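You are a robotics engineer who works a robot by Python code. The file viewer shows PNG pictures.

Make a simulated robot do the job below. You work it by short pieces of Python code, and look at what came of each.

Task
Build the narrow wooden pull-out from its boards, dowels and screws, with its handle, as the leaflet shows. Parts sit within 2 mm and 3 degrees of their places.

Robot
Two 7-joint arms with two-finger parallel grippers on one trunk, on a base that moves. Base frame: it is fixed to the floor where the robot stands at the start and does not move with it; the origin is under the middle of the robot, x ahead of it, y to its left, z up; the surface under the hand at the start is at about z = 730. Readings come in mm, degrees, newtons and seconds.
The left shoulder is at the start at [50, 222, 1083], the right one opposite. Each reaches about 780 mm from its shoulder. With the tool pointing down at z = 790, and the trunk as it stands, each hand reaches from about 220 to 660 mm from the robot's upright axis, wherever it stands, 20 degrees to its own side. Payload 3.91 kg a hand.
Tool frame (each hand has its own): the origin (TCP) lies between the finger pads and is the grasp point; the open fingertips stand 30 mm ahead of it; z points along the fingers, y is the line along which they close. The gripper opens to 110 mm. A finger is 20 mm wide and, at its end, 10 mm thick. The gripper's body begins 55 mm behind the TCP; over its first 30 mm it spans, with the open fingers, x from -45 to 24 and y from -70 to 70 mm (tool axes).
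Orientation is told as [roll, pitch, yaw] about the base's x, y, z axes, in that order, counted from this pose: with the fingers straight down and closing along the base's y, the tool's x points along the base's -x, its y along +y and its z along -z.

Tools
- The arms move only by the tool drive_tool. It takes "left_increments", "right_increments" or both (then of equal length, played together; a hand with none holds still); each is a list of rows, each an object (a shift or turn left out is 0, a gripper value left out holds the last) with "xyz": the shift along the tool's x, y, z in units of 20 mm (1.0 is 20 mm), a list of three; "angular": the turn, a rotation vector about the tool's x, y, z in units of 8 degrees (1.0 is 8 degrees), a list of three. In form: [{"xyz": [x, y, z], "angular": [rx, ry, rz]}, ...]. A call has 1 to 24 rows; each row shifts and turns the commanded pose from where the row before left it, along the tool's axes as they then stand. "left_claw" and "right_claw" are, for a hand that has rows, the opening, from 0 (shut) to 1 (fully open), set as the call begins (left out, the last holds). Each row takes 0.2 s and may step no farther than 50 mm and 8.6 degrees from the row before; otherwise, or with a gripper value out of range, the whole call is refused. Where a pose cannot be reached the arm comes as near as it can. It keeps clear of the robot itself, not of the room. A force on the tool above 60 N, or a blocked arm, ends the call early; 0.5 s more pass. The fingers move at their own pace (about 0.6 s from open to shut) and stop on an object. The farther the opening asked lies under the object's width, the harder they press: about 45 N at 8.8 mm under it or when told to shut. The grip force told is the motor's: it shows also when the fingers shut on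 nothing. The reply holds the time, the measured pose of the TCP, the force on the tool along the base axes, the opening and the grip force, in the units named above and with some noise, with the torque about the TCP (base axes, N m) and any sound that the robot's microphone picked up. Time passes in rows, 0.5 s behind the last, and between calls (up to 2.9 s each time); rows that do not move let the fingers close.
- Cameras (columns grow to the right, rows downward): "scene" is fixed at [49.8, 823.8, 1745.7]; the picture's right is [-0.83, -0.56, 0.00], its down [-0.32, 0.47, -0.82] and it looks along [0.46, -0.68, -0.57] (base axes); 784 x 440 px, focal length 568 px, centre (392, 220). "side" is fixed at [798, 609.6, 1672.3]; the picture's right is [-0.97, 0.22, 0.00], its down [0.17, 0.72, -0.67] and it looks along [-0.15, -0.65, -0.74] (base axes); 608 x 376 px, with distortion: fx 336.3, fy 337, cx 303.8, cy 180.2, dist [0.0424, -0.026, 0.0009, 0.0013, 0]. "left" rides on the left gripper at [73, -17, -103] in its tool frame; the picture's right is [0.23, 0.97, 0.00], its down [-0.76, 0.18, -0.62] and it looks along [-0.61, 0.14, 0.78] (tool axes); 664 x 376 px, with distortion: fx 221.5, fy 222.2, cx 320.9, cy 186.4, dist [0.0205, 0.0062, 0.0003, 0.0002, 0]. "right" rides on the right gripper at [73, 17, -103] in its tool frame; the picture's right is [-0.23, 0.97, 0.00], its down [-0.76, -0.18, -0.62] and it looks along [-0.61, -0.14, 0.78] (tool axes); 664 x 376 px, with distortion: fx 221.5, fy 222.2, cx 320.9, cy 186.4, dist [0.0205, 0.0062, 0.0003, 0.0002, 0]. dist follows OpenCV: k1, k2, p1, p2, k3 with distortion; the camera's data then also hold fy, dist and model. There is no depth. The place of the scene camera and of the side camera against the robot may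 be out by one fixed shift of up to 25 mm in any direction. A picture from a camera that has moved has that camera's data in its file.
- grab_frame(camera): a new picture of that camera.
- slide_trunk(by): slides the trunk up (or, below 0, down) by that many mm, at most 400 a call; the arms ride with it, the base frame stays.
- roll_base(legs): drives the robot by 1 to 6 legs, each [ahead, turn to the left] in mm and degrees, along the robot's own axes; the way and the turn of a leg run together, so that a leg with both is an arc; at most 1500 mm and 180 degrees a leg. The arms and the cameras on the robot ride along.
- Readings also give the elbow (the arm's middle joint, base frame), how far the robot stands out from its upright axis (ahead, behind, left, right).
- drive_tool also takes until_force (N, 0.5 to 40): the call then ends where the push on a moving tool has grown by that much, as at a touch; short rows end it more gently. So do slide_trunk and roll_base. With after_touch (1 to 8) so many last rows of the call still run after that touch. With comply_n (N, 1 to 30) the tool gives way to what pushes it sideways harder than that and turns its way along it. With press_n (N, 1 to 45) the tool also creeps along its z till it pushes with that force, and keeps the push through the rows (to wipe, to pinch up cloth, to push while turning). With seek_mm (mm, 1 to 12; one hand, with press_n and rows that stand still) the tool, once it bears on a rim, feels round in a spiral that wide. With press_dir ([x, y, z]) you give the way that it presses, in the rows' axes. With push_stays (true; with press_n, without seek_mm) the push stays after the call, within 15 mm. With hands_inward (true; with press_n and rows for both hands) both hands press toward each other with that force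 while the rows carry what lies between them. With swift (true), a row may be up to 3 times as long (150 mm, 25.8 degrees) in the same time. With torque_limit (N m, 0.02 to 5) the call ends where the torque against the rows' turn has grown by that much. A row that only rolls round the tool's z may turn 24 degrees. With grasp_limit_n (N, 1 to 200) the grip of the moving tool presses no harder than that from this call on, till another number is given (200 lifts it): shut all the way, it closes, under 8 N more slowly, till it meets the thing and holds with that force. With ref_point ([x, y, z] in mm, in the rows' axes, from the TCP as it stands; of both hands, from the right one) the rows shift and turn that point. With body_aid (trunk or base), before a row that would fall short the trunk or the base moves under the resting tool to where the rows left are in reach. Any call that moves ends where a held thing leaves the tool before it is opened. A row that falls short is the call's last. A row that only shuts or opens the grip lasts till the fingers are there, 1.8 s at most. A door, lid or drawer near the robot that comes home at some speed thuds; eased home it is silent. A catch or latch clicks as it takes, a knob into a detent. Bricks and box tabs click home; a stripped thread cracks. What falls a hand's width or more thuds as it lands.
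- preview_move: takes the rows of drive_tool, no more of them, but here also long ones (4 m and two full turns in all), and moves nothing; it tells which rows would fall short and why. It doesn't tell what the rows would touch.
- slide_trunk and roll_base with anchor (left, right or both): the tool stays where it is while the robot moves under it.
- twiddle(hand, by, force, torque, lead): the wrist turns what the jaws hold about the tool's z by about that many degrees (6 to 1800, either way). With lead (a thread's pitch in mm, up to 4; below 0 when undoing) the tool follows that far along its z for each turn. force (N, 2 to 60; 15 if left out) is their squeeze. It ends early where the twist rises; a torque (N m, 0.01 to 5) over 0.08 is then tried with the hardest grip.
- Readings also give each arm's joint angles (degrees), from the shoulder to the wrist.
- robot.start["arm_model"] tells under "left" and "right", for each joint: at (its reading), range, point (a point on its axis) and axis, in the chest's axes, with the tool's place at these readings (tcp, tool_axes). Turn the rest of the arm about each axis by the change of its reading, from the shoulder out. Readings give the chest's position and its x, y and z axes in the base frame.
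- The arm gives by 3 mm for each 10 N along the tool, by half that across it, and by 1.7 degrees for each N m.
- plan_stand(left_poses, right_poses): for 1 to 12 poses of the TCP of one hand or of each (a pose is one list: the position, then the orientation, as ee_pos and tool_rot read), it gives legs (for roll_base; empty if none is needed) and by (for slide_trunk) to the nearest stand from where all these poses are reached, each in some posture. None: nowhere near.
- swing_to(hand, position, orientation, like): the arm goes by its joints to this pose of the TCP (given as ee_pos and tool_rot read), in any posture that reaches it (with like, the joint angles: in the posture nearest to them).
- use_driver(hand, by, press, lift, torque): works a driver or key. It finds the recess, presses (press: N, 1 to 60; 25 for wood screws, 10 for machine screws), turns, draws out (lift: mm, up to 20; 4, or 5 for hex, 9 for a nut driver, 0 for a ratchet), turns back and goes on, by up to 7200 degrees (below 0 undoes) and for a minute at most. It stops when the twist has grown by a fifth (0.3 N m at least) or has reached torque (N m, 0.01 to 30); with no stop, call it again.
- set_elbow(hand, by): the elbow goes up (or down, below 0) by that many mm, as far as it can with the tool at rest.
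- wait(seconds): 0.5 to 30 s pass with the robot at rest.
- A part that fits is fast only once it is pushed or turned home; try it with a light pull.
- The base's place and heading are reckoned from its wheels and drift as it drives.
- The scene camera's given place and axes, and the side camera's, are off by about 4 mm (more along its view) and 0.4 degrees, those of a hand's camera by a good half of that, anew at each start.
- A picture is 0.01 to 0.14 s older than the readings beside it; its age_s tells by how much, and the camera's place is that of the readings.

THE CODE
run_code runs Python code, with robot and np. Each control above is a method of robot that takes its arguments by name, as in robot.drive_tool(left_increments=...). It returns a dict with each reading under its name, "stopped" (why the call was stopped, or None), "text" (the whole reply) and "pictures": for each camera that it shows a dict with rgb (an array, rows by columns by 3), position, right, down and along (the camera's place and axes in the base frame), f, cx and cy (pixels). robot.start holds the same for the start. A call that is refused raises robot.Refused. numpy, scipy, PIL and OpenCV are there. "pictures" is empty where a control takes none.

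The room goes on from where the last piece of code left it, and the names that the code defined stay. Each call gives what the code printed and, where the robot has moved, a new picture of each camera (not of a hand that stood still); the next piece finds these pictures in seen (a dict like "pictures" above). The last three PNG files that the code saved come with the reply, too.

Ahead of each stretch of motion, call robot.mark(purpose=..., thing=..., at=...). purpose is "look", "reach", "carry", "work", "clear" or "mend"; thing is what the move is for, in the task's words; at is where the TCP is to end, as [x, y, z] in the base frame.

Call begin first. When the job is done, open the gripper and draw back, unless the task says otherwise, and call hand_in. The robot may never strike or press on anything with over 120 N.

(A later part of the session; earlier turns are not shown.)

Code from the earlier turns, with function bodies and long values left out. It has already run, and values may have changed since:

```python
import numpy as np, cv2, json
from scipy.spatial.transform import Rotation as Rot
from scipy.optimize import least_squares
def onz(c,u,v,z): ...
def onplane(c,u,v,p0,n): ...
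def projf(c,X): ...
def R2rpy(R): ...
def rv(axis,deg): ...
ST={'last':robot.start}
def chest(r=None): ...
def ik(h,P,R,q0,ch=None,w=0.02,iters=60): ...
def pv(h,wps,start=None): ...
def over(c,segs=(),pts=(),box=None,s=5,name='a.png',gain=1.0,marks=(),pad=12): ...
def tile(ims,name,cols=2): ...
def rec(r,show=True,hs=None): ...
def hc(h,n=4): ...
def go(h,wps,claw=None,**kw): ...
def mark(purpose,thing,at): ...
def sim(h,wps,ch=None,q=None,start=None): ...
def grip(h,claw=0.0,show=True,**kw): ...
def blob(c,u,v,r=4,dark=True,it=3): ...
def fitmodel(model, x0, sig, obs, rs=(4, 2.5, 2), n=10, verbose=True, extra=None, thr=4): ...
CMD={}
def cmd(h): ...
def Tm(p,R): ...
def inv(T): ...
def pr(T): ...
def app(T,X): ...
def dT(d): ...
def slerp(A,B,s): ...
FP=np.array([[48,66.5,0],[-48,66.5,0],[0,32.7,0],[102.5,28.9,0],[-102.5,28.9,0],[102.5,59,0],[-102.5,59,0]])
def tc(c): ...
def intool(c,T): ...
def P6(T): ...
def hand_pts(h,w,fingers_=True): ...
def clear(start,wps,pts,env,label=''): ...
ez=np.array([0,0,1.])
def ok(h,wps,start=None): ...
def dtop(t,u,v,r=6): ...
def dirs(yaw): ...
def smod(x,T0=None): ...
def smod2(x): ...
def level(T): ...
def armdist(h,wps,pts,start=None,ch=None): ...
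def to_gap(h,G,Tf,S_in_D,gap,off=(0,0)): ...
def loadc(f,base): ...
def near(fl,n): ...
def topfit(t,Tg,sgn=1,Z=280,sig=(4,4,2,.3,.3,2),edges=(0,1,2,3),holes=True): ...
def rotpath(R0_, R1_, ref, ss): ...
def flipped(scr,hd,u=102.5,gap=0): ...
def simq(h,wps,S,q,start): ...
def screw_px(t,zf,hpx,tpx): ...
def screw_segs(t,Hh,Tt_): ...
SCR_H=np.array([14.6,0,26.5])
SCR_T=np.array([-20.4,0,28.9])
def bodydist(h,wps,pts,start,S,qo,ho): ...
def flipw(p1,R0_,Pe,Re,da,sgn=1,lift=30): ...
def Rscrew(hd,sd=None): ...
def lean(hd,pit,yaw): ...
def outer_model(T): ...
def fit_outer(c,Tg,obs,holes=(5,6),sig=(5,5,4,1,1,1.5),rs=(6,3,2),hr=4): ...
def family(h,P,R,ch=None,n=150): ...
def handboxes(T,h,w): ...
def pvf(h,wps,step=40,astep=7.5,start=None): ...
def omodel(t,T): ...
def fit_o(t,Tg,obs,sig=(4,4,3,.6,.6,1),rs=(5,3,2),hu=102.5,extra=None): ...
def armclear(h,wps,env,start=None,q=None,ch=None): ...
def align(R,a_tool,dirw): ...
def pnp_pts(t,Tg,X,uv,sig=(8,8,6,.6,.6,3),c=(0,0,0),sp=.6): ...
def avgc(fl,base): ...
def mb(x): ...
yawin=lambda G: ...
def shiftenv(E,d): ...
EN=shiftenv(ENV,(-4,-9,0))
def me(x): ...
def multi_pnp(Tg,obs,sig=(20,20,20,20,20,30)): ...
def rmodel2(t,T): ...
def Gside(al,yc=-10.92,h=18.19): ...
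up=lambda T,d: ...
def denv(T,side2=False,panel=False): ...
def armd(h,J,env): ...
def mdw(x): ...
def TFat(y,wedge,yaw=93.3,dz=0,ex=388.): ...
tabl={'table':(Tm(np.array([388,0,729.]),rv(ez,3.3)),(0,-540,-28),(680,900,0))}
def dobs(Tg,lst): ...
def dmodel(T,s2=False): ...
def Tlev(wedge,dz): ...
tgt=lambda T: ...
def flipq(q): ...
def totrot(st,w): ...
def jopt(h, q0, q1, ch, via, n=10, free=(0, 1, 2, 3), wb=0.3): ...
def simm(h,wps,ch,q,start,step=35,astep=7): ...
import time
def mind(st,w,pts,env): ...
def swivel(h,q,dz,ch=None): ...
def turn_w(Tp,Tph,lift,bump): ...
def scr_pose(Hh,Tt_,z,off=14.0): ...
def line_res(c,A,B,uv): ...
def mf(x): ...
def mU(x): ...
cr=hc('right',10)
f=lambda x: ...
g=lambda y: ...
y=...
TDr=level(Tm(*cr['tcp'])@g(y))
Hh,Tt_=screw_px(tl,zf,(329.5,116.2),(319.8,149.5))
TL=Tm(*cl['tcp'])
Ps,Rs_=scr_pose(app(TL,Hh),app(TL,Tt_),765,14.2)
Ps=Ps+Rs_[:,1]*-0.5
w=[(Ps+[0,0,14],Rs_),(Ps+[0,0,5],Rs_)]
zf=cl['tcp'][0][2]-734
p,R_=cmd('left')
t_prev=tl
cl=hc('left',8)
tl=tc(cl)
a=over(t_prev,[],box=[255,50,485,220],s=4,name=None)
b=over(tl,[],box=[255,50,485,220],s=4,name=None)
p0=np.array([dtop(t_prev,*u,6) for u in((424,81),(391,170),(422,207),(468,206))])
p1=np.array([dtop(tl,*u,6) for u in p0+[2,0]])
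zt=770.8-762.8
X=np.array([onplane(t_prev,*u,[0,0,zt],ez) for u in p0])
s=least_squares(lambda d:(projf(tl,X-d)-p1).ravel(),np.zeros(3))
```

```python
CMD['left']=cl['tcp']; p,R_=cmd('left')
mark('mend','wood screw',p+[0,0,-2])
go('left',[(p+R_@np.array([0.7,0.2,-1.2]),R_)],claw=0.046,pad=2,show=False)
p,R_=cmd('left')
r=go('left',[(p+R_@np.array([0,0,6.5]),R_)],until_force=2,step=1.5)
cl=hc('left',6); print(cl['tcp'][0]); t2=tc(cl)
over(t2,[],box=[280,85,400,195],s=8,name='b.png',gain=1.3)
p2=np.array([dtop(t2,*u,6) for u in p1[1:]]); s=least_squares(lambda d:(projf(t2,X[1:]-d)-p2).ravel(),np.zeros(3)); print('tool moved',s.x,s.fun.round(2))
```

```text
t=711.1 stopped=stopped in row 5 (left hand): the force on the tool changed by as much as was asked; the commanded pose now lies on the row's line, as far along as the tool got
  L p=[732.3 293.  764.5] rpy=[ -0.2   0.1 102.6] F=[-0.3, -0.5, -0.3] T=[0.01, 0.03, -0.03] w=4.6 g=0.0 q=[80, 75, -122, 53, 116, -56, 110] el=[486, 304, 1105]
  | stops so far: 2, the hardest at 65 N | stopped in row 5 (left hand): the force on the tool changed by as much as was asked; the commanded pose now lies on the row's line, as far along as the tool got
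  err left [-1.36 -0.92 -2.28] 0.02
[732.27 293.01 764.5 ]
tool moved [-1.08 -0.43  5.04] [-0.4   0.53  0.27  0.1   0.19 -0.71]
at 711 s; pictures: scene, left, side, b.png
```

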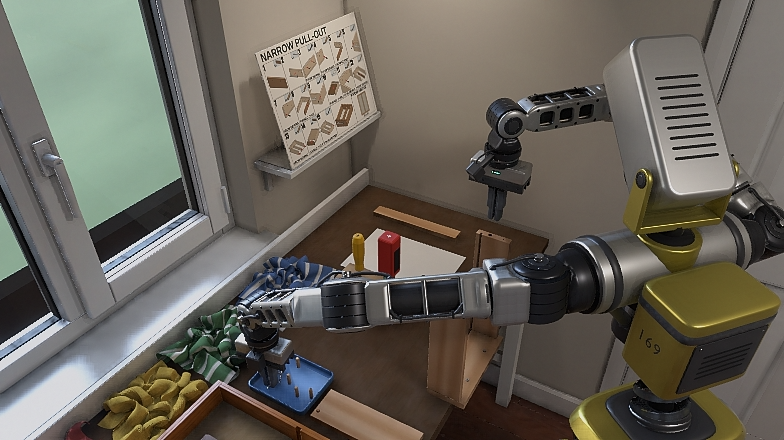

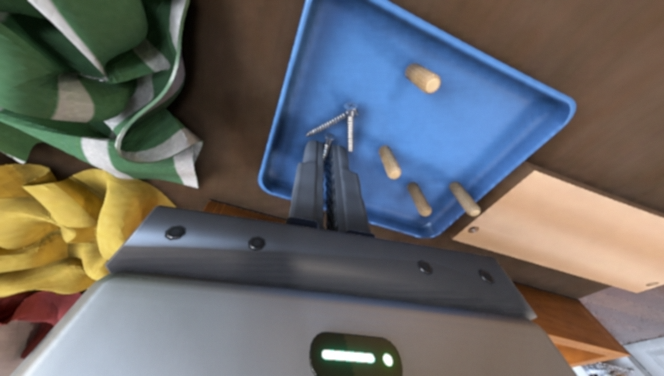

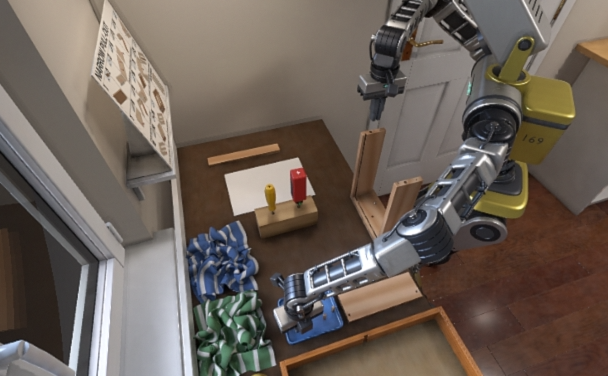

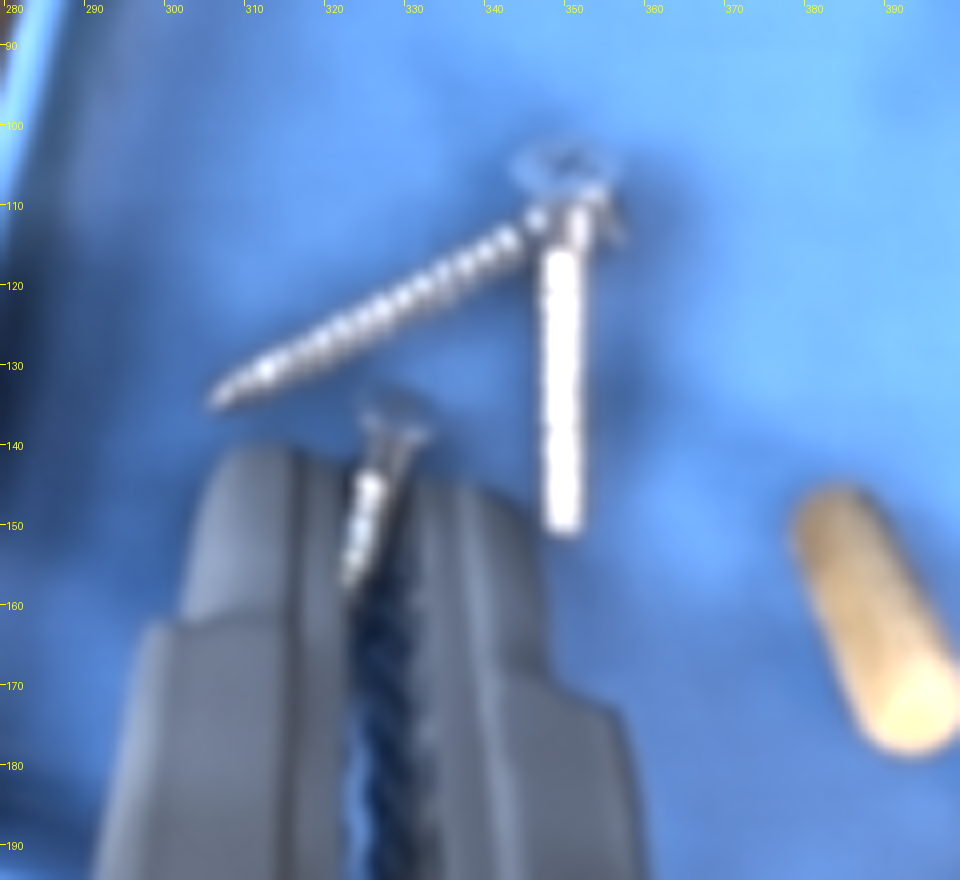

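```python
mark('reach','wood screw',cl['tcp'][0])
grip('left',0.0,grasp_limit_n=20)
p,R_=cmd('left')
mark('carry','wood screw',p+[0,0,50])
go('left',[(p+[0,0,50],R_)],step=25,ease=False)
cl=hc('left',8); tl=tc(cl)
over(tl,screw_segs(tl,SCR_H,SCR_T),box=[300,120,360,195],s=11,name='b.png',gain=1.3)
```

```text
t=711.5 stopped=None
  L p=[732.2 293.1 764.7] rpy=[ -0.2   0.1 102.6] F=[-0.2, 0.6, -0.1] T=[-0.02, -0.04, 0.0] w=2.6 g=41.9 q=[80, 75, -122, 53, 116, -56, 110] el=[486, 304, 1105]
  | stops so far: 2, the hardest at 65 N
t=713.0 stopped=None
  L p=[732.4 291.6 814.6] rpy=[ -0.2   0.1 102.5] F=[0.4, -0.3, -0.2] T=[0.01, -0.02, 0.01] w=2.8 g=19.1 q=[89, 81, -119, 60, 106, -65, 115] el=[473, 328, 1123]
  | stops so far: 2, the hardest at 65 N
  err left [-0.2   1.48  0.12] 0.08
at 713 s; pictures: scene, left, side, b.png
```

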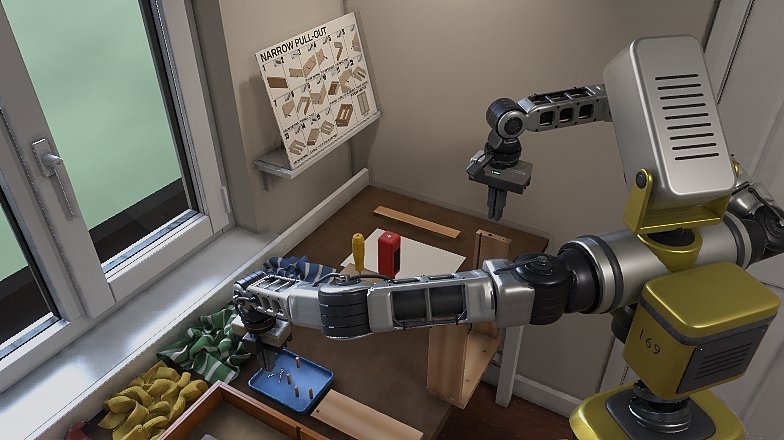

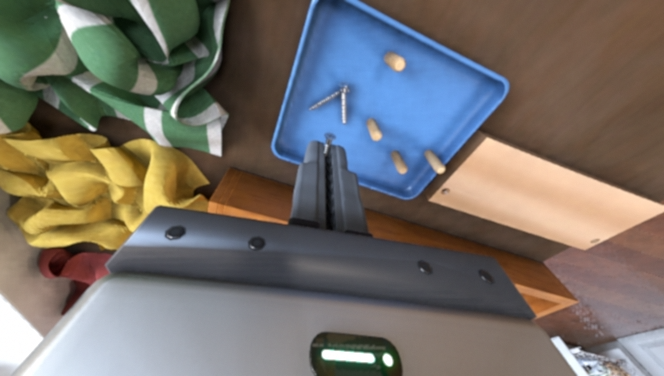

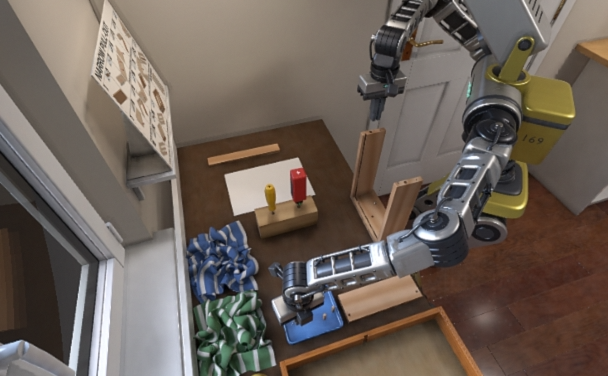

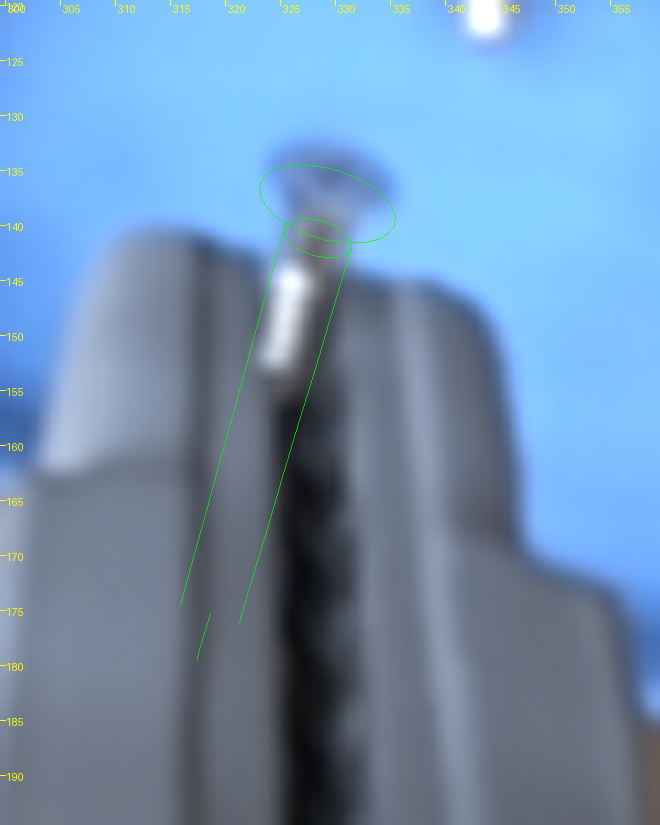

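```python
SCR_H=np.array([16.3,0,26.5]); SCR_T=np.array([-18.6,0,28.9])
cr=hc('right',6)
pc=np.array([onz(cr,*u,732) for u in((403.5,67.5),(406,157),(547,128),(595,11))]); print('panel',pc,[round(np.linalg.norm(pc[i]-pc[i-1])) for i in range(4)])
dc=np.array([onz(cr,*u,744) for u in((432,173),(432,184),(561,161),(565,147))]); print('divider',dc)
def Gclamp(delta=16.5,zb=10.5,u0=0,left=True):
    s,c=np.sin(np.radians(delta)),np.cos(np.radians(delta))
    R_=np.array([[c,s,0],[0,0,1],[s,-c,0]]); G=Tm(np.array([0,25.5,zb])-R_@np.array([u0,66.3,0]),R_)
    return G if left else Tm(np.zeros(3),rv(ez,180))@G
print(Gclamp(),P6(TDr@inv(Gclamp())))
hd=chest()[1][:,0]*[1,1,0]
for back in (105,140):
    for dz in (0,-80):
        for de in (16.5,25):
            Tc=TDr@inv(Gclamp(de)); Tp=Tc@Tm(np.array([0,0,-30.]),np.eye(3)); Tp[:3,3]+=[0,-25,0]
            sh=Tm(hd*back-[0,0,dz],np.eye(3)); r=robot.plan_stand(right_poses=[P6(sh@Tc),P6(sh@Tp)]); print(back,dz,de,r['legs'],r['by'])
```

```text
panel [[ 569.88 -134.82  732.  ]
 [ 585.93 -335.59  732.  ]
 [ 879.92 -316.84  732.  ]
 [ 860.1  -114.95  732.  ]] [291, 201, 295, 203]
divider [[ 648.09 -386.86  744.  ]
 [ 652.47 -423.17  744.  ]
 [ 934.87 -405.29  744.  ]
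 [ 925.71 -366.23  744.  ]]
[[  0.96   0.28   0.   -18.83]
 [  0.     0.     1.    25.5 ]
 [  0.28  -0.96   0.    74.07]
 [  0.     0.     0.     1.  ]] [372.2336393444909, 3.5537899832670634, 718.5, 90.0, 0.0, -70.25751016745707]
105 0 16.5 [] -200.0
105 0 25 [] -100.0
105 -80 16.5 [] 0.0
105 -80 25 [] 0.0
140 0 16.5 [] -100.0
140 0 25 [] -100.0
140 -80 16.5 [] 0.0
140 -80 25 [] -100.0
at 713 s; pictures: scene, side
```

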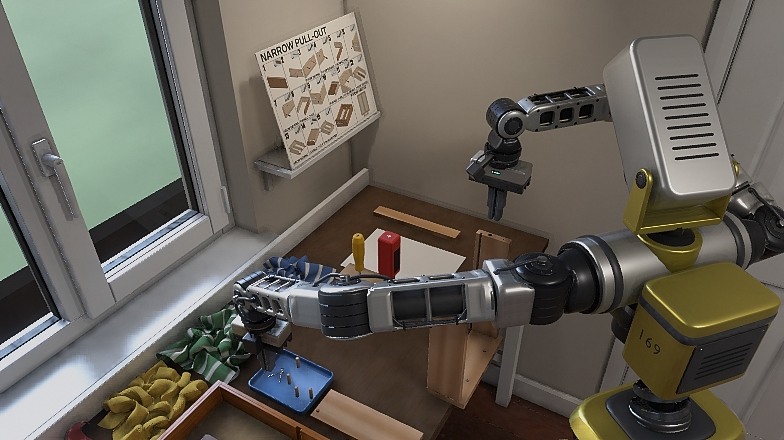

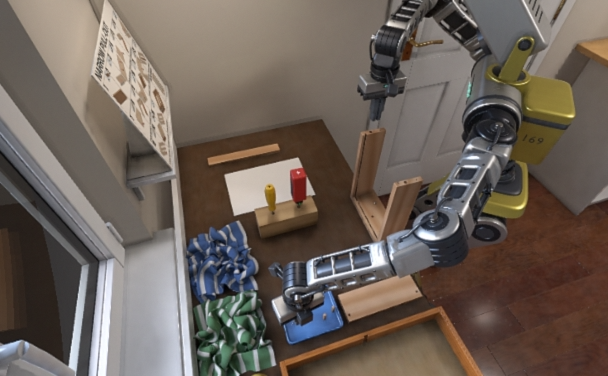

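```python
S1=chest(); SD=(S1[0]-hd*105+[0,0,-80],S1[1]); SH=(SD[0]+[0,0,175],S1[1]); print(SD[0],SH[0])
qL=np.array(ST['last']['left_joint angles']); pL,RL=cmd('left')
def Tscrew(scr,hdg,tipz):
    R_=Rscrew(hdg); return Tm(np.array([scr[0],scr[1],tipz])-R_@SCR_T,R_)
for scr in((480,-25),(470,-60)):
  for hdg in(-75,-90,-105,-120):
    Ti=Tscrew(scr,hdg,1024-7); Th=up(Ti,22); Tw_=Th@Tm(np.array([40,0,-200.]),np.eye(3))
    st=(np.array([640,270,1050.]),RL); q0=ik('left',*st,qL,SH)[0]
    w=[((st[0]+Tw_[:3,3])/2+[0,0,20],slerp(RL,Tw_[:3,:3],.5)),pr(Tw_),pr(Th),pr(Ti)]
    q,e,mm,els=simm('left',w,SH,q0,st); print(scr,hdg,q.round(),round(e,1),round(mm),els[-1].round(),els[:,1].max().round())
```

```text
[ -12.93   51.83 1051.3 ] [ -12.93   51.83 1226.3 ]
(480, -25) -75 [ 121.  102. -145.  130.  162.   -4.   86.] 60.5 2 [ 312.  453. 1186.] 480.0
(480, -25) -90 [ 124.   99. -145.  122.  162.  -22.   85.] 66.9 2 [ 323.  447. 1192.] 475.0
(480, -25) -105 [ 125.   94. -145.  115.  162.  -37.   84.] 85.5 2 [ 342.  435. 1207.] 453.0
(480, -25) -120 [ 28.  64. -39.  84. 157. -72.  81.] 0.0 2 [ 384.  358. 1109.] 410.0
(470, -60) -75 [ 102.   77. -144.  124.   94.   35.  157.] 40.0 2 [ 400.  378. 1227.] 479.0
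(470, -60) -90 [ 123.   92. -145.  125.  162.  -13.   89.] 81.2 2 [ 351.  428. 1214.] 475.0
(470, -60) -105 [ 14.  65. -29. 100. 156. -47.  82.] 89.1 2 [ 361.  381. 1101.] 453.0
(470, -60) -120 [ 32.  61. -43.  85. 156. -67.  82.] 0.0 2 [ 392.  342. 1102.] 410.0
at 713 s; pictures: none, as the robot has not moved
```

```python
for dz in (-60,-90,-120):
  for scr in((480,-25),):
    for hdg in(-85,-100,-115):
        Ti=Tscrew(scr,hdg,1024-7); Th=up(Ti,22); Tw_=Th@Tm(np.array([40,0,-200.]),np.eye(3))
        st=(np.array([640,250,1050.]),RL); q0=swivel('left',ik('left',*st,qL,SH)[0],dz,SH)
        w=[((st[0]+Tw_[:3,3])/2+[0,0,20],slerp(RL,Tw_[:3,:3],.5)),pr(Tw_),pr(Th),pr(Ti)]
        q,e,mm,els=simm('left',w,SH,q0,st); print(dz,q0.round(),scr,hdg,q.round(),round(e,1),round(mm),els[-1].round(),els[:,1].max().round(),Tw_[:3,3].round())
```

```text
-60 [  44.   76.  -30.   78.   77. -103.  135.] (480, -25) -85 [ 123.  101. -145.  124.  162.  -17.   85.] 63.3 2 [ 318.  450. 1189.] 493.0 [ 460.  198. 1113.]
-60 [  44.   76.  -30.   78.   77. -103.  135.] (480, -25) -100 [ 125.   96. -145.  117.  162.  -32.   85.] 78.2 2 [ 336.  439. 1201.] 468.0 [ 519.  196. 1113.]
-60 [  44.   76.  -30.   78.   77. -103.  135.] (480, -25) -115 [ 16.  62. -24.  89. 151. -68.  85.] 0.0 2 [ 364.  369. 1089.] 420.0 [ 575.  178. 1113.]
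-90 [  36.   69.  -12.   78.   67. -110.  132.] (480, -25) -85 [  1.   4.  34. 115.  85. -84. 119.] 0.0 9 [199. 210. 931.] 418.0 [ 460.  198. 1113.]
-90 [  36.   69.  -12.   78.   67. -110.  132.] (480, -25) -100 [  5.  17.  27. 103.  99. -88. 115.] 0.0 7 [255. 250. 948.] 408.0 [ 519.  196. 1113.]
-90 [  36.   69.  -12.   78.   67. -110.  132.] (480, -25) -115 [ 11.  36.   9.  89. 119. -87. 105.] 0.0 2 [319. 299. 994.] 386.0 [ 575.  178. 1113.]
-120 [  34.   66.   -6.   78.   62. -113.  131.] (480, -25) -85 [  6.  -2.  39. 115.  80. -92. 118.] 0.0 3 [199. 171. 932.] 396.0 [ 460.  198. 1113.]
-120 [  34.   66.   -6.   78.   62. -113.  131.] (480, -25) -100 [  8.  12.  31. 103.  94. -94. 116.] 0.0 2 [252. 219. 943.] 386.0 [ 519.  196. 1113.]
-120 [  34.   66.   -6.   78.   62. -113.  131.] (480, -25) -115 [ 11.  36.   9.  89. 119. -87. 105.] 0.0 2 [319. 299. 994.] 370.0 [ 575.  178. 1113.]
at 713 s; pictures: none, as the robot has not moved
```

```python
def search(h,q0,st,end,ch,tail=(),T=40,seed=0,sp=40,sr=25,via=(0,0,0),k=3,maxrot=1e9,ref=None,env=None,pts=None,minm=12):
    rng=np.random.default_rng(seed); t0=time.time(); out=[]; ss=np.linspace(0,1,k+2)[1:-1]; n=0
    Rs=rotpath(st[1],end[1],ref,ss) if ref is not None else [slerp(st[1],end[1],s) for s in ss]
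    while time.time()-t0<T:
        n+=1; a=rng.normal(0,sr,3); b=rng.normal(0,sr*.5,3); c=np.array(via)+rng.normal(0,sp,3)
        w=[(st[0]+(end[0]-st[0])*s+c*4*s*(1-s),Rot.from_rotvec(np.radians(a*4*s*(1-s)+b*10*s*(1-s)*(s-.5))).as_matrix()@R_) for s,R_ in zip(ss,Rs)]+[end]
        tr_=totrot(st,w)
        if tr_[0]>maxrot: continue
        q,e,mm,els=simm(h,w+list(tail),ch,q0,st,45,9)
        if e<2 and mm>minm: out.append(dict(rot=tr_[0],len=tr_[1],mm=mm,q=q,w=w,els=els))
    out.sort(key=lambda o:o['rot']+o['len']/5-min(o['mm'],30)*1.5)
    for o in out[:6]:
        if env is not None: o['d']=mind(st,o['w'],pts,env)
        print(' ',o['rot'],o['len'],round(o['mm']),o['q'].round(),o['els'][-1].round(),round(o.get('d',0)))
    print(len(out),'of',n); return out
Ti=Tscrew((480,-25),-100,1024-7); Th=up(Ti,22); Tw_=Th@Tm(np.array([30,0,-120.]),np.eye(3))
st=(np.array([650,300,1010.]),RL); q0=ik('left',*st,qL,SH)[0]; print(q0.round())
oL=search('left',q0,st,pr(Tw_),SH,[pr(Th),pr(Ti)],T=50,maxrot=170,minm=8)
```

```text
[ 106.   84. -114.   71.   94.  -83.  127.]
0 of 264
at 713 s; pictures: none, as the robot has not moved
```

```python
for hdg in (-90,-100):
  Ti=Tscrew((480,-25),hdg,1024-7); Th=up(Ti,22); Tw_=Th@Tm(np.array([20,0,-100.]),np.eye(3))
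  for Pm,f_ in(([600,140,1060],.45),([570,100,1080],.55),([600,150,1060],.3)):
    Rm=slerp(RL,Ti[:3,:3],f_); qm,e,mm,els=simm('left',[(np.array(Pm,float),Rm)],SH,q0,st); print(hdg,Pm,f_,qm.round(),round(mm),els[-1].round())
    for dz in (-130,-170,-210):
        q1_=swivel('left',qm,dz,SH); q,e,mm,els=simm('left',[pr(Tw_),pr(Th),pr(Ti)],SH,q1_,(np.array(Pm,float),Rm)); print('     ',dz,q1_.round(),'->',q.round(),round(e,1),round(mm),els[-1].round())
```

```text
-90 [600, 140, 1060] 0.45 [ 108.   91. -111.   92.  121.  -62.  128.] 34 [ 356.  425. 1224.]
      -130 [ 142.   91. -145.   92.  120.  -62.  128.] -> [ 159.  145. -145.  122.  109.  -64.  123.] 99.3 2 [214. 385. 999.]
      -170 [ 142.   91. -145.   92.  120.  -62.  128.] -> [ 159.  145. -145.  122.  109.  -64.  123.] 99.3 2 [214. 385. 999.]
      -210 [ 142.   91. -145.   92.  120.  -62.  128.] -> [ 159.  145. -145.  122.  109.  -64.  123.] 99.3 2 [214. 385. 999.]
-90 [570, 100, 1080] 0.55 [ 109.   93. -112.  101.  125.  -54.  130.] 33 [ 347.  432. 1220.]
      -130 [ 145.   95. -145.  101.  121.  -57.  132.] -> [ 159.  145. -145.  122.  109.  -64.  123.] 99.3 2 [214. 385. 999.]
      -170 [ 145.   95. -145.  101.  121.  -57.  132.] -> [ 159.  145. -145.  122.  109.  -64.  123.] 99.3 2 [214. 385. 999.]
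      -210 [ 145.   95. -145.  101.  121.  -57.  132.] -> [ 159.  145. -145.  122.  109.  -64.  123.] 99.3 2 [214. 385. 999.]
-90 [600, 150, 1060] 0.3 [ 109.   87. -110.   93.  109.  -71.  139.] 33 [ 368.  414. 1231.]
      -130 [  20.   61.    9.   93.   80. -101.  142.] -> [ -0.  13.  29. 111.  93. -80. 118.] 0.0 16 [220. 248. 938.]
      -170 [  25.   49.   17.   93.   68. -113.  138.] -> [  8.   1.  38. 111.  84. -94. 118.] 0.0 3 [216. 180. 934.]
      -210 [  25.   49.   17.   93.   68. -113.  138.] -> [  8.   1.  38. 111.  84. -94. 118.] 0.0 3 [216. 180. 934.]
-100 [600, 140, 1060] 0.45 [ 107.   88. -111.   88.  125.  -66.  122.] 33 [ 365.  417. 1228.]
      -130 [ 15.  61.  12.  88.  93. -94. 132.] -> [  2.  24.  22. 103. 105. -81. 113.] 0.0 22 [261. 283. 958.]
      -170 [  21.   49.   20.   88.   80. -107.  131.] -> [  9.  12.  32. 103.  94. -95. 116.] 0.0 9 [252. 218. 942.]
      -210 [  25.   44.   24.   88.   73. -113.  130.] -> [  13.    6.   37.  103.   88. -102.  116.] 0.0 2 [250. 182. 942.]
-100 [570, 100, 1080] 0.55 [ 108.   90. -111.   96.  131.  -59.  123.] 33 [ 357.  423. 1225.]
      -130 [ 142.   90. -145.   96.  131.  -60.  123.] -> [ 125.   96. -145.  117.  162.  -32.   85.] 78.2 2 [ 336.  439. 1201.]
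      -170 [ 142.   90. -145.   96.  131.  -60.  123.] -> [ 125.   96. -145.  117.  162.  -32.   85.] 78.2 2 [ 336.  439. 1201.]
      -210 [ 142.   90. -145.   96.  131.  -60.  123.] -> [ 125.   96. -145.  117.  162.  -32.   85.] 78.2 2 [ 336.  439. 1201.]
-100 [600, 150, 1060] 0.3 [ 109.   86. -109.   90.  112.  -73.  135.] 33 [ 373.  409. 1233.]
      -130 [  22.   61.    7.   90.   81. -103.  139.] -> [  5.  19.  26. 103. 100. -87. 115.] 0.0 14 [256. 256. 949.]
      -170 [  26.   51.   15.   90.   71. -113.  136.] -> [ 11.   9.  34. 103.  91. -98. 116.] 0.0 3 [251. 200. 942.]
      -210 [  26.   51.   15.   90.   71. -113.  136.] -> [ 11.   9.  34. 103.  91. -98. 116.] 0.0 3 [251. 200. 942.]
at 713 s; pictures: none, as the robot has not moved
```

```python
hdg=-100; Ti=Tscrew((480,-25),hdg,1024-7); Th=up(Ti,22); Tw_=Th@Tm(np.array([20,0,-70.]),np.eye(3))
for Pm in([680,140,1080],[690,90,1100],[650,60,1120],[720,150,1080],[700,200,1060]):
  for f_ in(.3,.45):
    Rm=slerp(RL,Ti[:3,:3],f_); qm,e,mm,els=simm('left',[(np.array(Pm,float),Rm)],SH,q0,st); print(Pm,f_,qm.round(),round(e,1),round(mm),els[-1].round())
    for dz in (-90,-120):
        q1_=swivel('left',qm,dz,SH); q,e,mm,els=simm('left',[pr(Tw_),pr(Th),pr(Ti)],SH,q1_,(np.array(Pm,float),Rm)); print('     ',dz,q1_.round(),'->',q.round(),round(e,1),round(mm),els[-1].round())
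```

```text
[680, 140, 1080] 0.3 [ 105.   70. -107.   63.  119.  -78.  123.] 0.0 32 [ 420.  345. 1251.]
      -90 [ 57.  62. -28.  63.  84. -98. 128.] -> [ -5.  47.   6. 103. 129. -58. 102.] 0.0 21 [ 296.  373. 1025.]
      -120 [  52.   53.   -8.   63.   68. -108.  125.] -> [  6.  16.  28. 103.  98. -89. 115.] 0.0 9 [254. 243. 946.]
[680, 140, 1080] 0.45 [ 101.   73. -106.   60.  133.  -75.  111.] 0.0 31 [ 414.  356. 1241.]
      -90 [ 51.  63. -21.  60.  95. -94. 120.] -> [ -5.  46.   7. 103. 127. -60. 103.] 0.0 27 [ 294.  368. 1020.]
      -120 [  47.   53.   -1.   60.   78. -104.  119.] -> [  5.  18.  26. 103. 100. -87. 115.] 0.0 13 [256. 255. 949.]
[690, 90, 1100] 0.3 [ 104.   62. -105.   58.  119.  -79.  127.] 0.0 32 [ 437.  308. 1260.]
      -90 [  67.   54.  -33.   58.   80. -100.  131.] -> [ -5.  45.   8. 103. 126. -60. 103.] 0.0 19 [ 292.  366. 1017.]
      -120 [  61.   44.   -8.   58.   59. -110.  126.] -> [  9.  10.  33. 103.  92. -96. 116.] 0.0 5 [251. 210. 942.]
[690, 90, 1100] 0.45 [ 101.   66. -103.   57.  132.  -74.  116.] 0.0 32 [ 431.  324. 1248.]
      -90 [ 61.  56. -26.  57.  90. -95. 124.] -> [ -5.  45.   8. 103. 126. -60. 103.] 0.0 25 [ 292.  366. 1017.]
      -120 [  56.   46.   -2.   57.   69. -106.  122.] -> [  8.  13.  31. 103.  95. -93. 116.] 0.0 10 [252. 225. 943.]
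[650, 60, 1120] 0.3 [ 109.   65. -105.   72.  116.  -77.  139.] 0.0 32 [ 429.  325. 1266.]
      -90 [ 67.  59. -38.  72.  87. -98. 143.] -> [ 125.   96. -145.  117.  162.  -32.   85.] 78.2 2 [ 336.  439. 1201.]
      -120 [  60.   51.  -20.   72.   75. -106.  142.] -> [  1.  27.  20. 103. 107. -78. 113.] 0.0 13 [264. 296. 964.]
[650, 60, 1120] 0.45 [ 106.   70. -104.   72.  127.  -70.  128.] 0.0 32 [ 420.  345. 1254.]
      -90 [ 59.  62. -32.  72.  97. -90. 136.] -> [ -5.  61.  -5. 103. 147. -49.  89.] 0.0 12 [ 323.  400. 1078.]
      -120 [ 53.  54. -15.  72.  86. -98. 136.] -> [ -1.  31.  18. 103. 111. -74. 111.] 0.0 22 [269. 313. 973.]
[720, 150, 1080] 0.3 [ 100.   61. -106.   42.  123.  -83.  113.] 0.0 32 [ 441.  300. 1250.]
      -90 [  66.   46.   -5.   42.   51. -108.  111.] -> [  13.    6.   37.  103.   88. -102.  116.] 0.0 4 [250. 183. 942.]
      -120 [  67.   39.   14.   42.   29. -113.  105.] -> [  14.    4.   39.  103.   86. -105.  116.] 0.0 2 [250. 171. 943.]
[720, 150, 1080] 0.45 [  96.   62. -103.   37.  137.  -83.  102.] 0.0 27 [ 440.  306. 1238.]
      -90 [  66.   42.   17.   37.   41. -111.  101.] -> [  14.    3.   39.  103.   86. -105.  116.] 0.0 2 [251. 168. 943.]
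      -120 [  66.   42.   17.   37.   41. -111.  101.] -> [  14.    3.   39.  103.   86. -105.  116.] 0.0 2 [251. 168. 943.]
[700, 200, 1060] 0.3 [ 102.   71. -108.   51.  123.  -81.  111.] 0.0 33 [ 420.  346. 1244.]
      -90 [  55.   60.  -17.   51.   75. -102.  114.] -> [ -0.  29.  18. 103. 110. -75. 112.] 0.0 15 [268. 308. 970.]
      -120 [  54.   48.    9.   51.   48. -113.  108.] -> [  12.    6.   37.  103.   88. -102.  116.] 0.0 3 [250. 184. 942.]
[700, 200, 1060] 0.45 [  96.   71. -107.   44.  138.  -81.   99.] 0.0 26 [ 420.  348. 1234.]
      -90 [  52.   58.   -6.   44.   78. -103.  106.] -> [  3.  23.  23. 103. 104. -82. 114.] 0.0 13 [260. 277. 956.]
      -120 [  54.   47.   19.   44.   51. -113.  101.] -> [  13.    6.   37.  103.   88. -102.  116.] 0.0 3 [250. 182. 942.]
at 713 s; pictures: none, as the robot has not moved
```

```python
mvD=SD[0]-S1[0]; pR,RR=cmd('right'); stR=(pR+mvD,RR); qR=np.array(ST['last']['right_joint angles'])
envU={**denv(TDr,True),**tabl,'wall':EN['wall']}
def clamp_wps(left,de=18):
    Tc=TDr@inv(Gclamp(de,left=left)); p,R_=pr(Tc)
    return [(np.array([316,-72,765.]),rv(ez,27)@R_),(np.array([321,-55,p[2]+2]),rv(ez,24)@R_),(np.array([350,-16,p[2]]),rv(ez,9)@R_),(p,R_)]
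HP=hand_pts('right',85)[::3]; OR={}
for left in (True,False):
    cw=clamp_wps(left); clear(cw[0],cw[1:],hand_pts('right',85),envU,'in')
    for ref in ([None] if left else [[0.7,0.3,-.6],[-.7,-.3,.6]]):
        print(left,ref); OR[left,str(ref)]=search('right',qR,stR,cw[0],SD,cw[1:],T=25,via=(-20,-110,20),sp=20,sr=25,ref=ref,env=envU,pts=HP,minm=8,maxrot=260)
```

```text
clear in {'front': (17, [350, -16, 718]), 'handle': (17, [344, -24, 719]), 'side2': (48, [316, -72, 765]), 'table': (25, [357, -10, 718])}
True None
  106 321 19 [ -1.  -3. -51.  85. 113.  -8. -25.] [ -82. -137.  755.] -1
  104 326 17 [  0.  -2. -53.  85. 119.  -6. -30.] [ -81. -143.  754.] -7
  101 344 16 [  5.   1. -58.  85.  -3.   3.  97.] [ -73. -166.  755.] 0
  107 345 20 [ -0.  -2. -52.  85. 115.  -7. -27.] [ -81. -140.  755.] -4
  101 347 16 [  4.   0. -57.  85. -20.   4. 113.] [ -75. -162.  755.] 2
  104 357 19 [  5.   1. -59.  85.   8.   3.  87.] [ -72. -169.  755.] -7
102 of 163
  clear in {'front': (17, [350, -16, 718]), 'handle': (17, [344, -24, 719]), 'side2': (48, [316, -72, 765]), 'table': (25, [357, -10, 718])}
False [0.7, 0.3, -0.6]
0 of 143
False [-0.7, -0.3, 0.6]
  235 346 14 [  3.  -0. -56.  85. -36.   4. -52.] [ -76. -157.  755.] 19
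  229 385 13 [ -0.  -2. -52.  85. -65.   7. -26.] [ -82. -139.  755.] 14
  231 383 11 [   7.    2.  -62.   85. -136.   -5.   53.] [ -67. -179.  757.] 14
  243 340 13 [  4.   1. -58.  85. -10.   3. -76.] [ -74. -164.  755.] 22
  237 360 10 [  45.    5. -109.   85.  -71.  -43.   32.] [  50. -286.  835.] 20
  242 351 9 [ 31.   8. -92.  85. -81. -29.  26.] [   1. -265.  796.] 22
6 of 105
at 713 s; pictures: none, as the robot has not moved
```

```python
Pm=np.array([680,140,1080.])-(SH[0]-S1[0]); Rm=slerp(RL,Ti[:3,:3],.45); print(Pm)
pL,RL=cmd('left'); wL=[(pL+[5,-30,60],slerp(RL,Rm,.15)),(Pm,Rm)]
clear((pL,RL),wL,hand_pts('left',3),{k:EN[k] for k in('red','yellow','block','tray','frame')},'L'); sim('left',wL)
assert ok('left',wL)
mark('carry','wood screw',Pm)
r=go('left',wL); assert not r['stopped']
mark('reach','handle',stR[0])
r=rec(robot.roll_base(legs=[[-105,0]]),False); assert not r['stopped']
r=rec(robot.slide_trunk(by=-80)); CMD.clear(); print(r['robot x, y, heading'],chest()[0])
```

```text
[763.53  76.37 985.  ]
  clear L {'tray': (36, [732, 293, 815])}
  sim left q [ 100.   73. -104.   60.  132.  -75.  112.] err 0.0 minmargin 30 elbow [ 498.  293. 1145.] y 293.0 340.0 zmin 1125.0
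t=715.3 stopped=None
  L p=[762.5  73.8 984. ] rpy=[ 5.7 38.4 96.1] F=[-0.8, -0.5, -0.6] T=[0.0, 0.01, -0.01] w=2.8 g=19.1 q=[98, 72, -102, 60, 132, -75, 112] el=[496, 289, 1144]
  | stops so far: 2, the hardest at 65 N
  err left [1.01 2.61 1.03] 0.29
t=718.3 stopped=None
  L p=[676.9 135.6 904.8] rpy=[ 5.6 38.3 95.9] F=[-0.2, 0.2, 0.3] T=[-0.01, 0.0, 0.03] w=2.8 g=19.4 q=[98, 72, -103, 60, 132, -75, 112] el=[413, 356, 1067]
  R p=[ 334.2  -27.9 1021.6] rpy=[ -0.   -0.1 -87.2] F=[0.2, 0.0, -0.7] T=[-0.03, -0.01, 0.0] w=3.6 g=0.0 q=[126, -13, -97, 76, 128, -86, 134] el=[126, -226, 1221]
  | stops so far: 2, the hardest at 65 N
[-14.2, 53.1, -37.2] [ -14.5   52.4 1052.7]
at 718 s; pictures: scene, right, left, side
```

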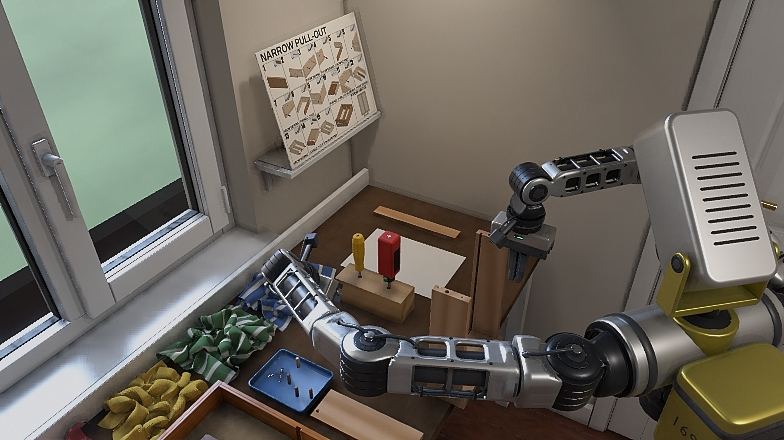

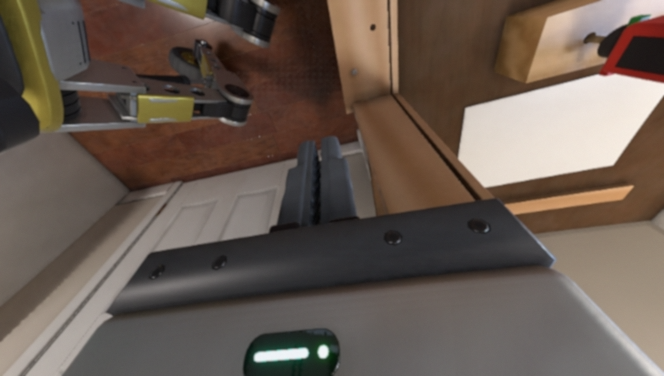

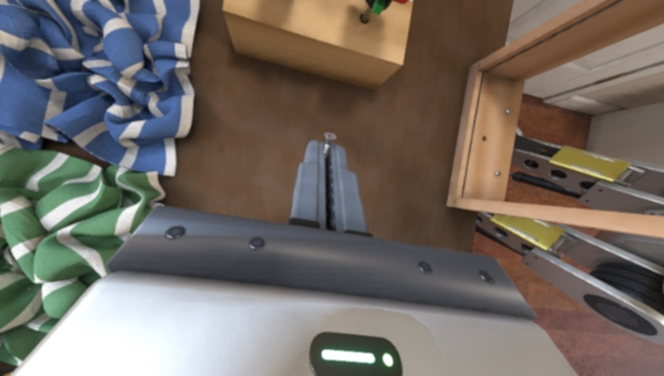

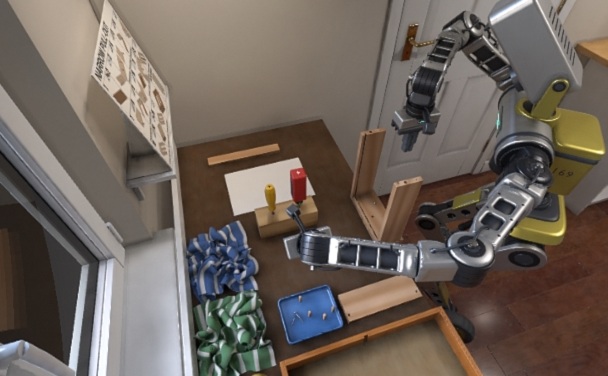

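```python
cr=hc('right',8); tr=tc(cr); Tg=intool(cr,Tm(np.array([-2,0,0.]),np.eye(3))@TDr)
ob=[(tr,'fu11',(.1,.65)),(tr,'fu01',(.12,.65)),(tr,'bz11',(.1,.85)),(tr,'bz10',(.1,.85))]
hb=blob(tr,*projf(tr,app(Tg,FP[2]))[0],4); print(hb,projf(tr,app(Tg,FP[2])))
x=fitmodel(lambda x:dmodel(Tg@dT(x)),np.zeros(6),(4,4,1,.3,.3,1),ob,rs=(4,2.5,2),n=12,thr=2,extra=lambda x:(projf(tr,app(Tg@dT(x),FP[2]))[0]-hb)/.2)
TDr=level(Tm(*cr['tcp'])@Tg@dT(x)); print(TDr); TDr[2,3]=744
over(tr,[list(dmodel(Tg@dT(x))[k]) for c,k,t in ob],pts=app(Tg@dT(x),FP),box=[310,0,520,220],s=4,name='a.png',gain=1.3)
envU={**denv(TDr,True),**tabl,'wall':EN['wall']}
stR=cr['tcp']; CMD['right']=stR; qR=np.array(ST['last']['right_joint angles']); cw=clamp_wps(True)
o=search('right',qR,stR,cw[0],chest(),cw[1:],T=30,via=(-55,-110,10),sp=15,sr=15,env=envU,pts=HP,minm=10,maxrot=125)
for k in o[:30]: k['d']=mind(stR,k['w'],HP,envU)
good=[k for k in o[:30] if k['d']>=22]
for k in good[:8]: print(k['rot'],k['len'],round(k['mm']),k['q'].round(),k['els'][-1].round(),round(k['d']),pv('right',k['w']+cw[1:]))
```

```text
[372.44  26.98] [[372.94  27.68]]
fit [ 1.11  0.77  0.69 -1.25  1.68 -0.03] [('fu11', 12, -0.1, 0.06), ('fu01', 10, 0.02, 0.18), ('bz11', 10, 0.14, 0.54), ('bz10', 12, -0.12, 0.22)]
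[[ -0.06  -1.     0.   445.48]
 [  1.    -0.06   0.    11.92]
 [  0.     0.     1.   744.69]
 [  0.     0.     0.     1.  ]]
  102 360 20 [ -1.  -3. -52.  85. 116.  -7. -28.] [ -85. -137.  756.] 12
  104 349 20 [  7.   2. -62.  85.  39.   5.  58.] [ -71. -177.  758.] -1
  100 361 19 [  5.   1. -59.  85.   3.   4.  91.] [ -75. -166.  757.] 3
  103 351 19 [ 10.   4. -65.  85.  62.   7.  38.] [ -64. -190.  760.] 8
  101 343 16 [  6.   2. -61.  85.  31.   4.  65.] [ -72. -174.  757.] 15
  101 356 18 [ -1.  -3. -52.  85. 115.  -8. -27.] [ -85. -136.  756.] 11
146 of 279
at 718 s; pictures: a.png
```

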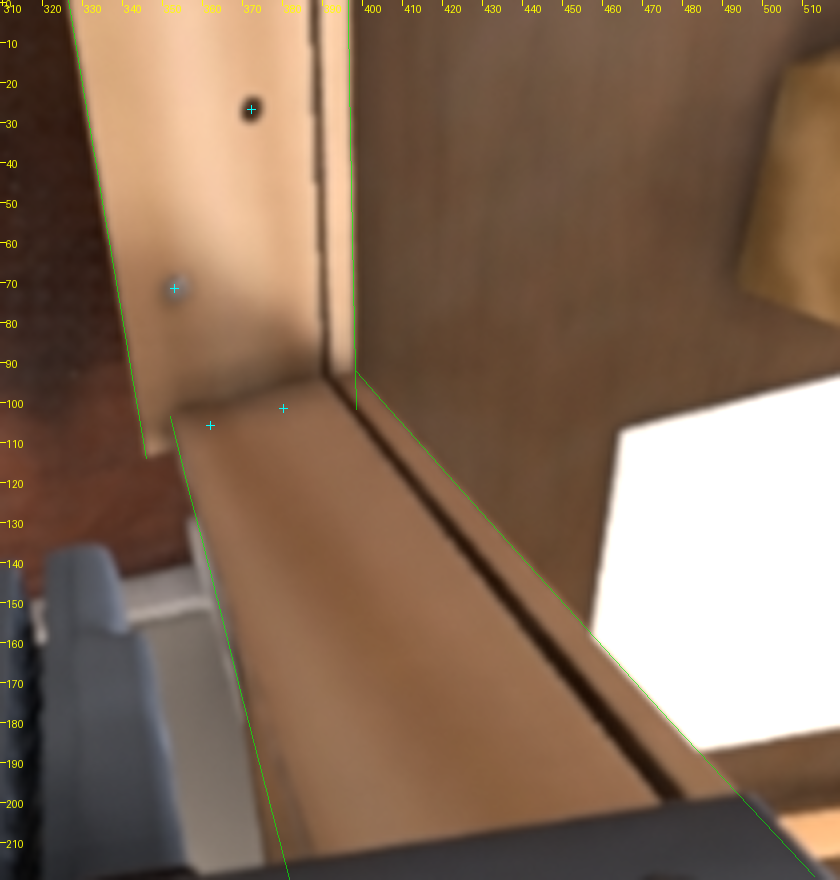

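```python
ob=[(tr,'fu11',(.1,.65)),(tr,'fu01',(.12,.65)),(tr,'bz01',(.4,.85)),(tr,'bz10',(.1,.85))]
x=fitmodel(lambda x:dmodel(Tg@dT(x)),np.zeros(6),(4,4,1,.3,.3,1),ob,rs=(4,2.5,2),n=12,thr=2,extra=lambda x:(projf(tr,app(Tg@dT(x),FP[2]))[0]-hb)/.2)
TDr=level(Tm(*cr['tcp'])@Tg@dT(x)); print(TDr); TDr[2,3]=744
envU={**denv(TDr,True),**tabl,'wall':EN['wall']}; cw=clamp_wps(True); HP0=hand_pts('right',4)[::3]
for k in o[:40]:
    k['w'][-1]=cw[0]; k['d']=min(mind(stR,k['w'][:2],HP0,envU),mind(k['w'][1],k['w'][2:],HP,envU))
good=[k for k in o[:40] if k['d']>=25]
for k in good[:8]: print(k['rot'],k['len'],round(k['mm']),k['q'].round(),k['els'][-1].round(),round(k['d']),pv('right',k['w']+cw[1:]))
```

```text
fit [ 1.13  0.75  0.69 -0.84  1.03  0.05] [('fu11', 12, -0.13, 0.07), ('fu01', 10, 0.04, 0.16), ('bz01', 10, 0.04, 0.71), ('bz10', 12, -0.09, 0.2)]
[[ -0.06  -1.     0.   445.5 ]
 [  1.    -0.06   0.    11.94]
 [  0.     0.     1.   744.69]
 [  0.     0.     0.     1.  ]]
at 718 s; pictures: none, as the robot has not moved
```

```python
T_=Tg@dT(x*[1,1,1,0,0,1])
over(tr,[list(dmodel(T_)[k]) for k in('fu11','fu01','bz01','bz11','bz10','bz00')],box=[335,80,520,220],s=6,name='a.png',gain=1.3)
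print([round(k['d']) for k in o[:40]])
k=max(o[:40],key=lambda k:k['d']); clear(stR,k['w'][:2],HP0,envU); clear(k['w'][1],k['w'][2:],HP,envU); print([p.round() for p,_ in k['w']])
```

```text
[19, 13, 18, 13, 19, 19, 19, 19, 19, 11, 17, 14, 19, 12, 13, 18, 19, 19, 19, 19, 19, 19, 19, 19, 18, 19, 19, 8, 12, 19, 16, 15, 19, 10, 19, 15, 19, 19, 19, 19]
  clear  {'side2': (24, [308, -92, 978])}
  clear  {'front': (19, [316, -72, 765]), 'handle': (33, [316, -72, 765]), 'side2': (38, [306, -95, 787]), 'table': (48, [316, -72, 765])}
[array([ 296., -119.,  959.]), array([ 280., -157.,  896.]), array([ 287., -142.,  831.]), array([316., -72., 765.])]
at 718 s; pictures: a.png
```

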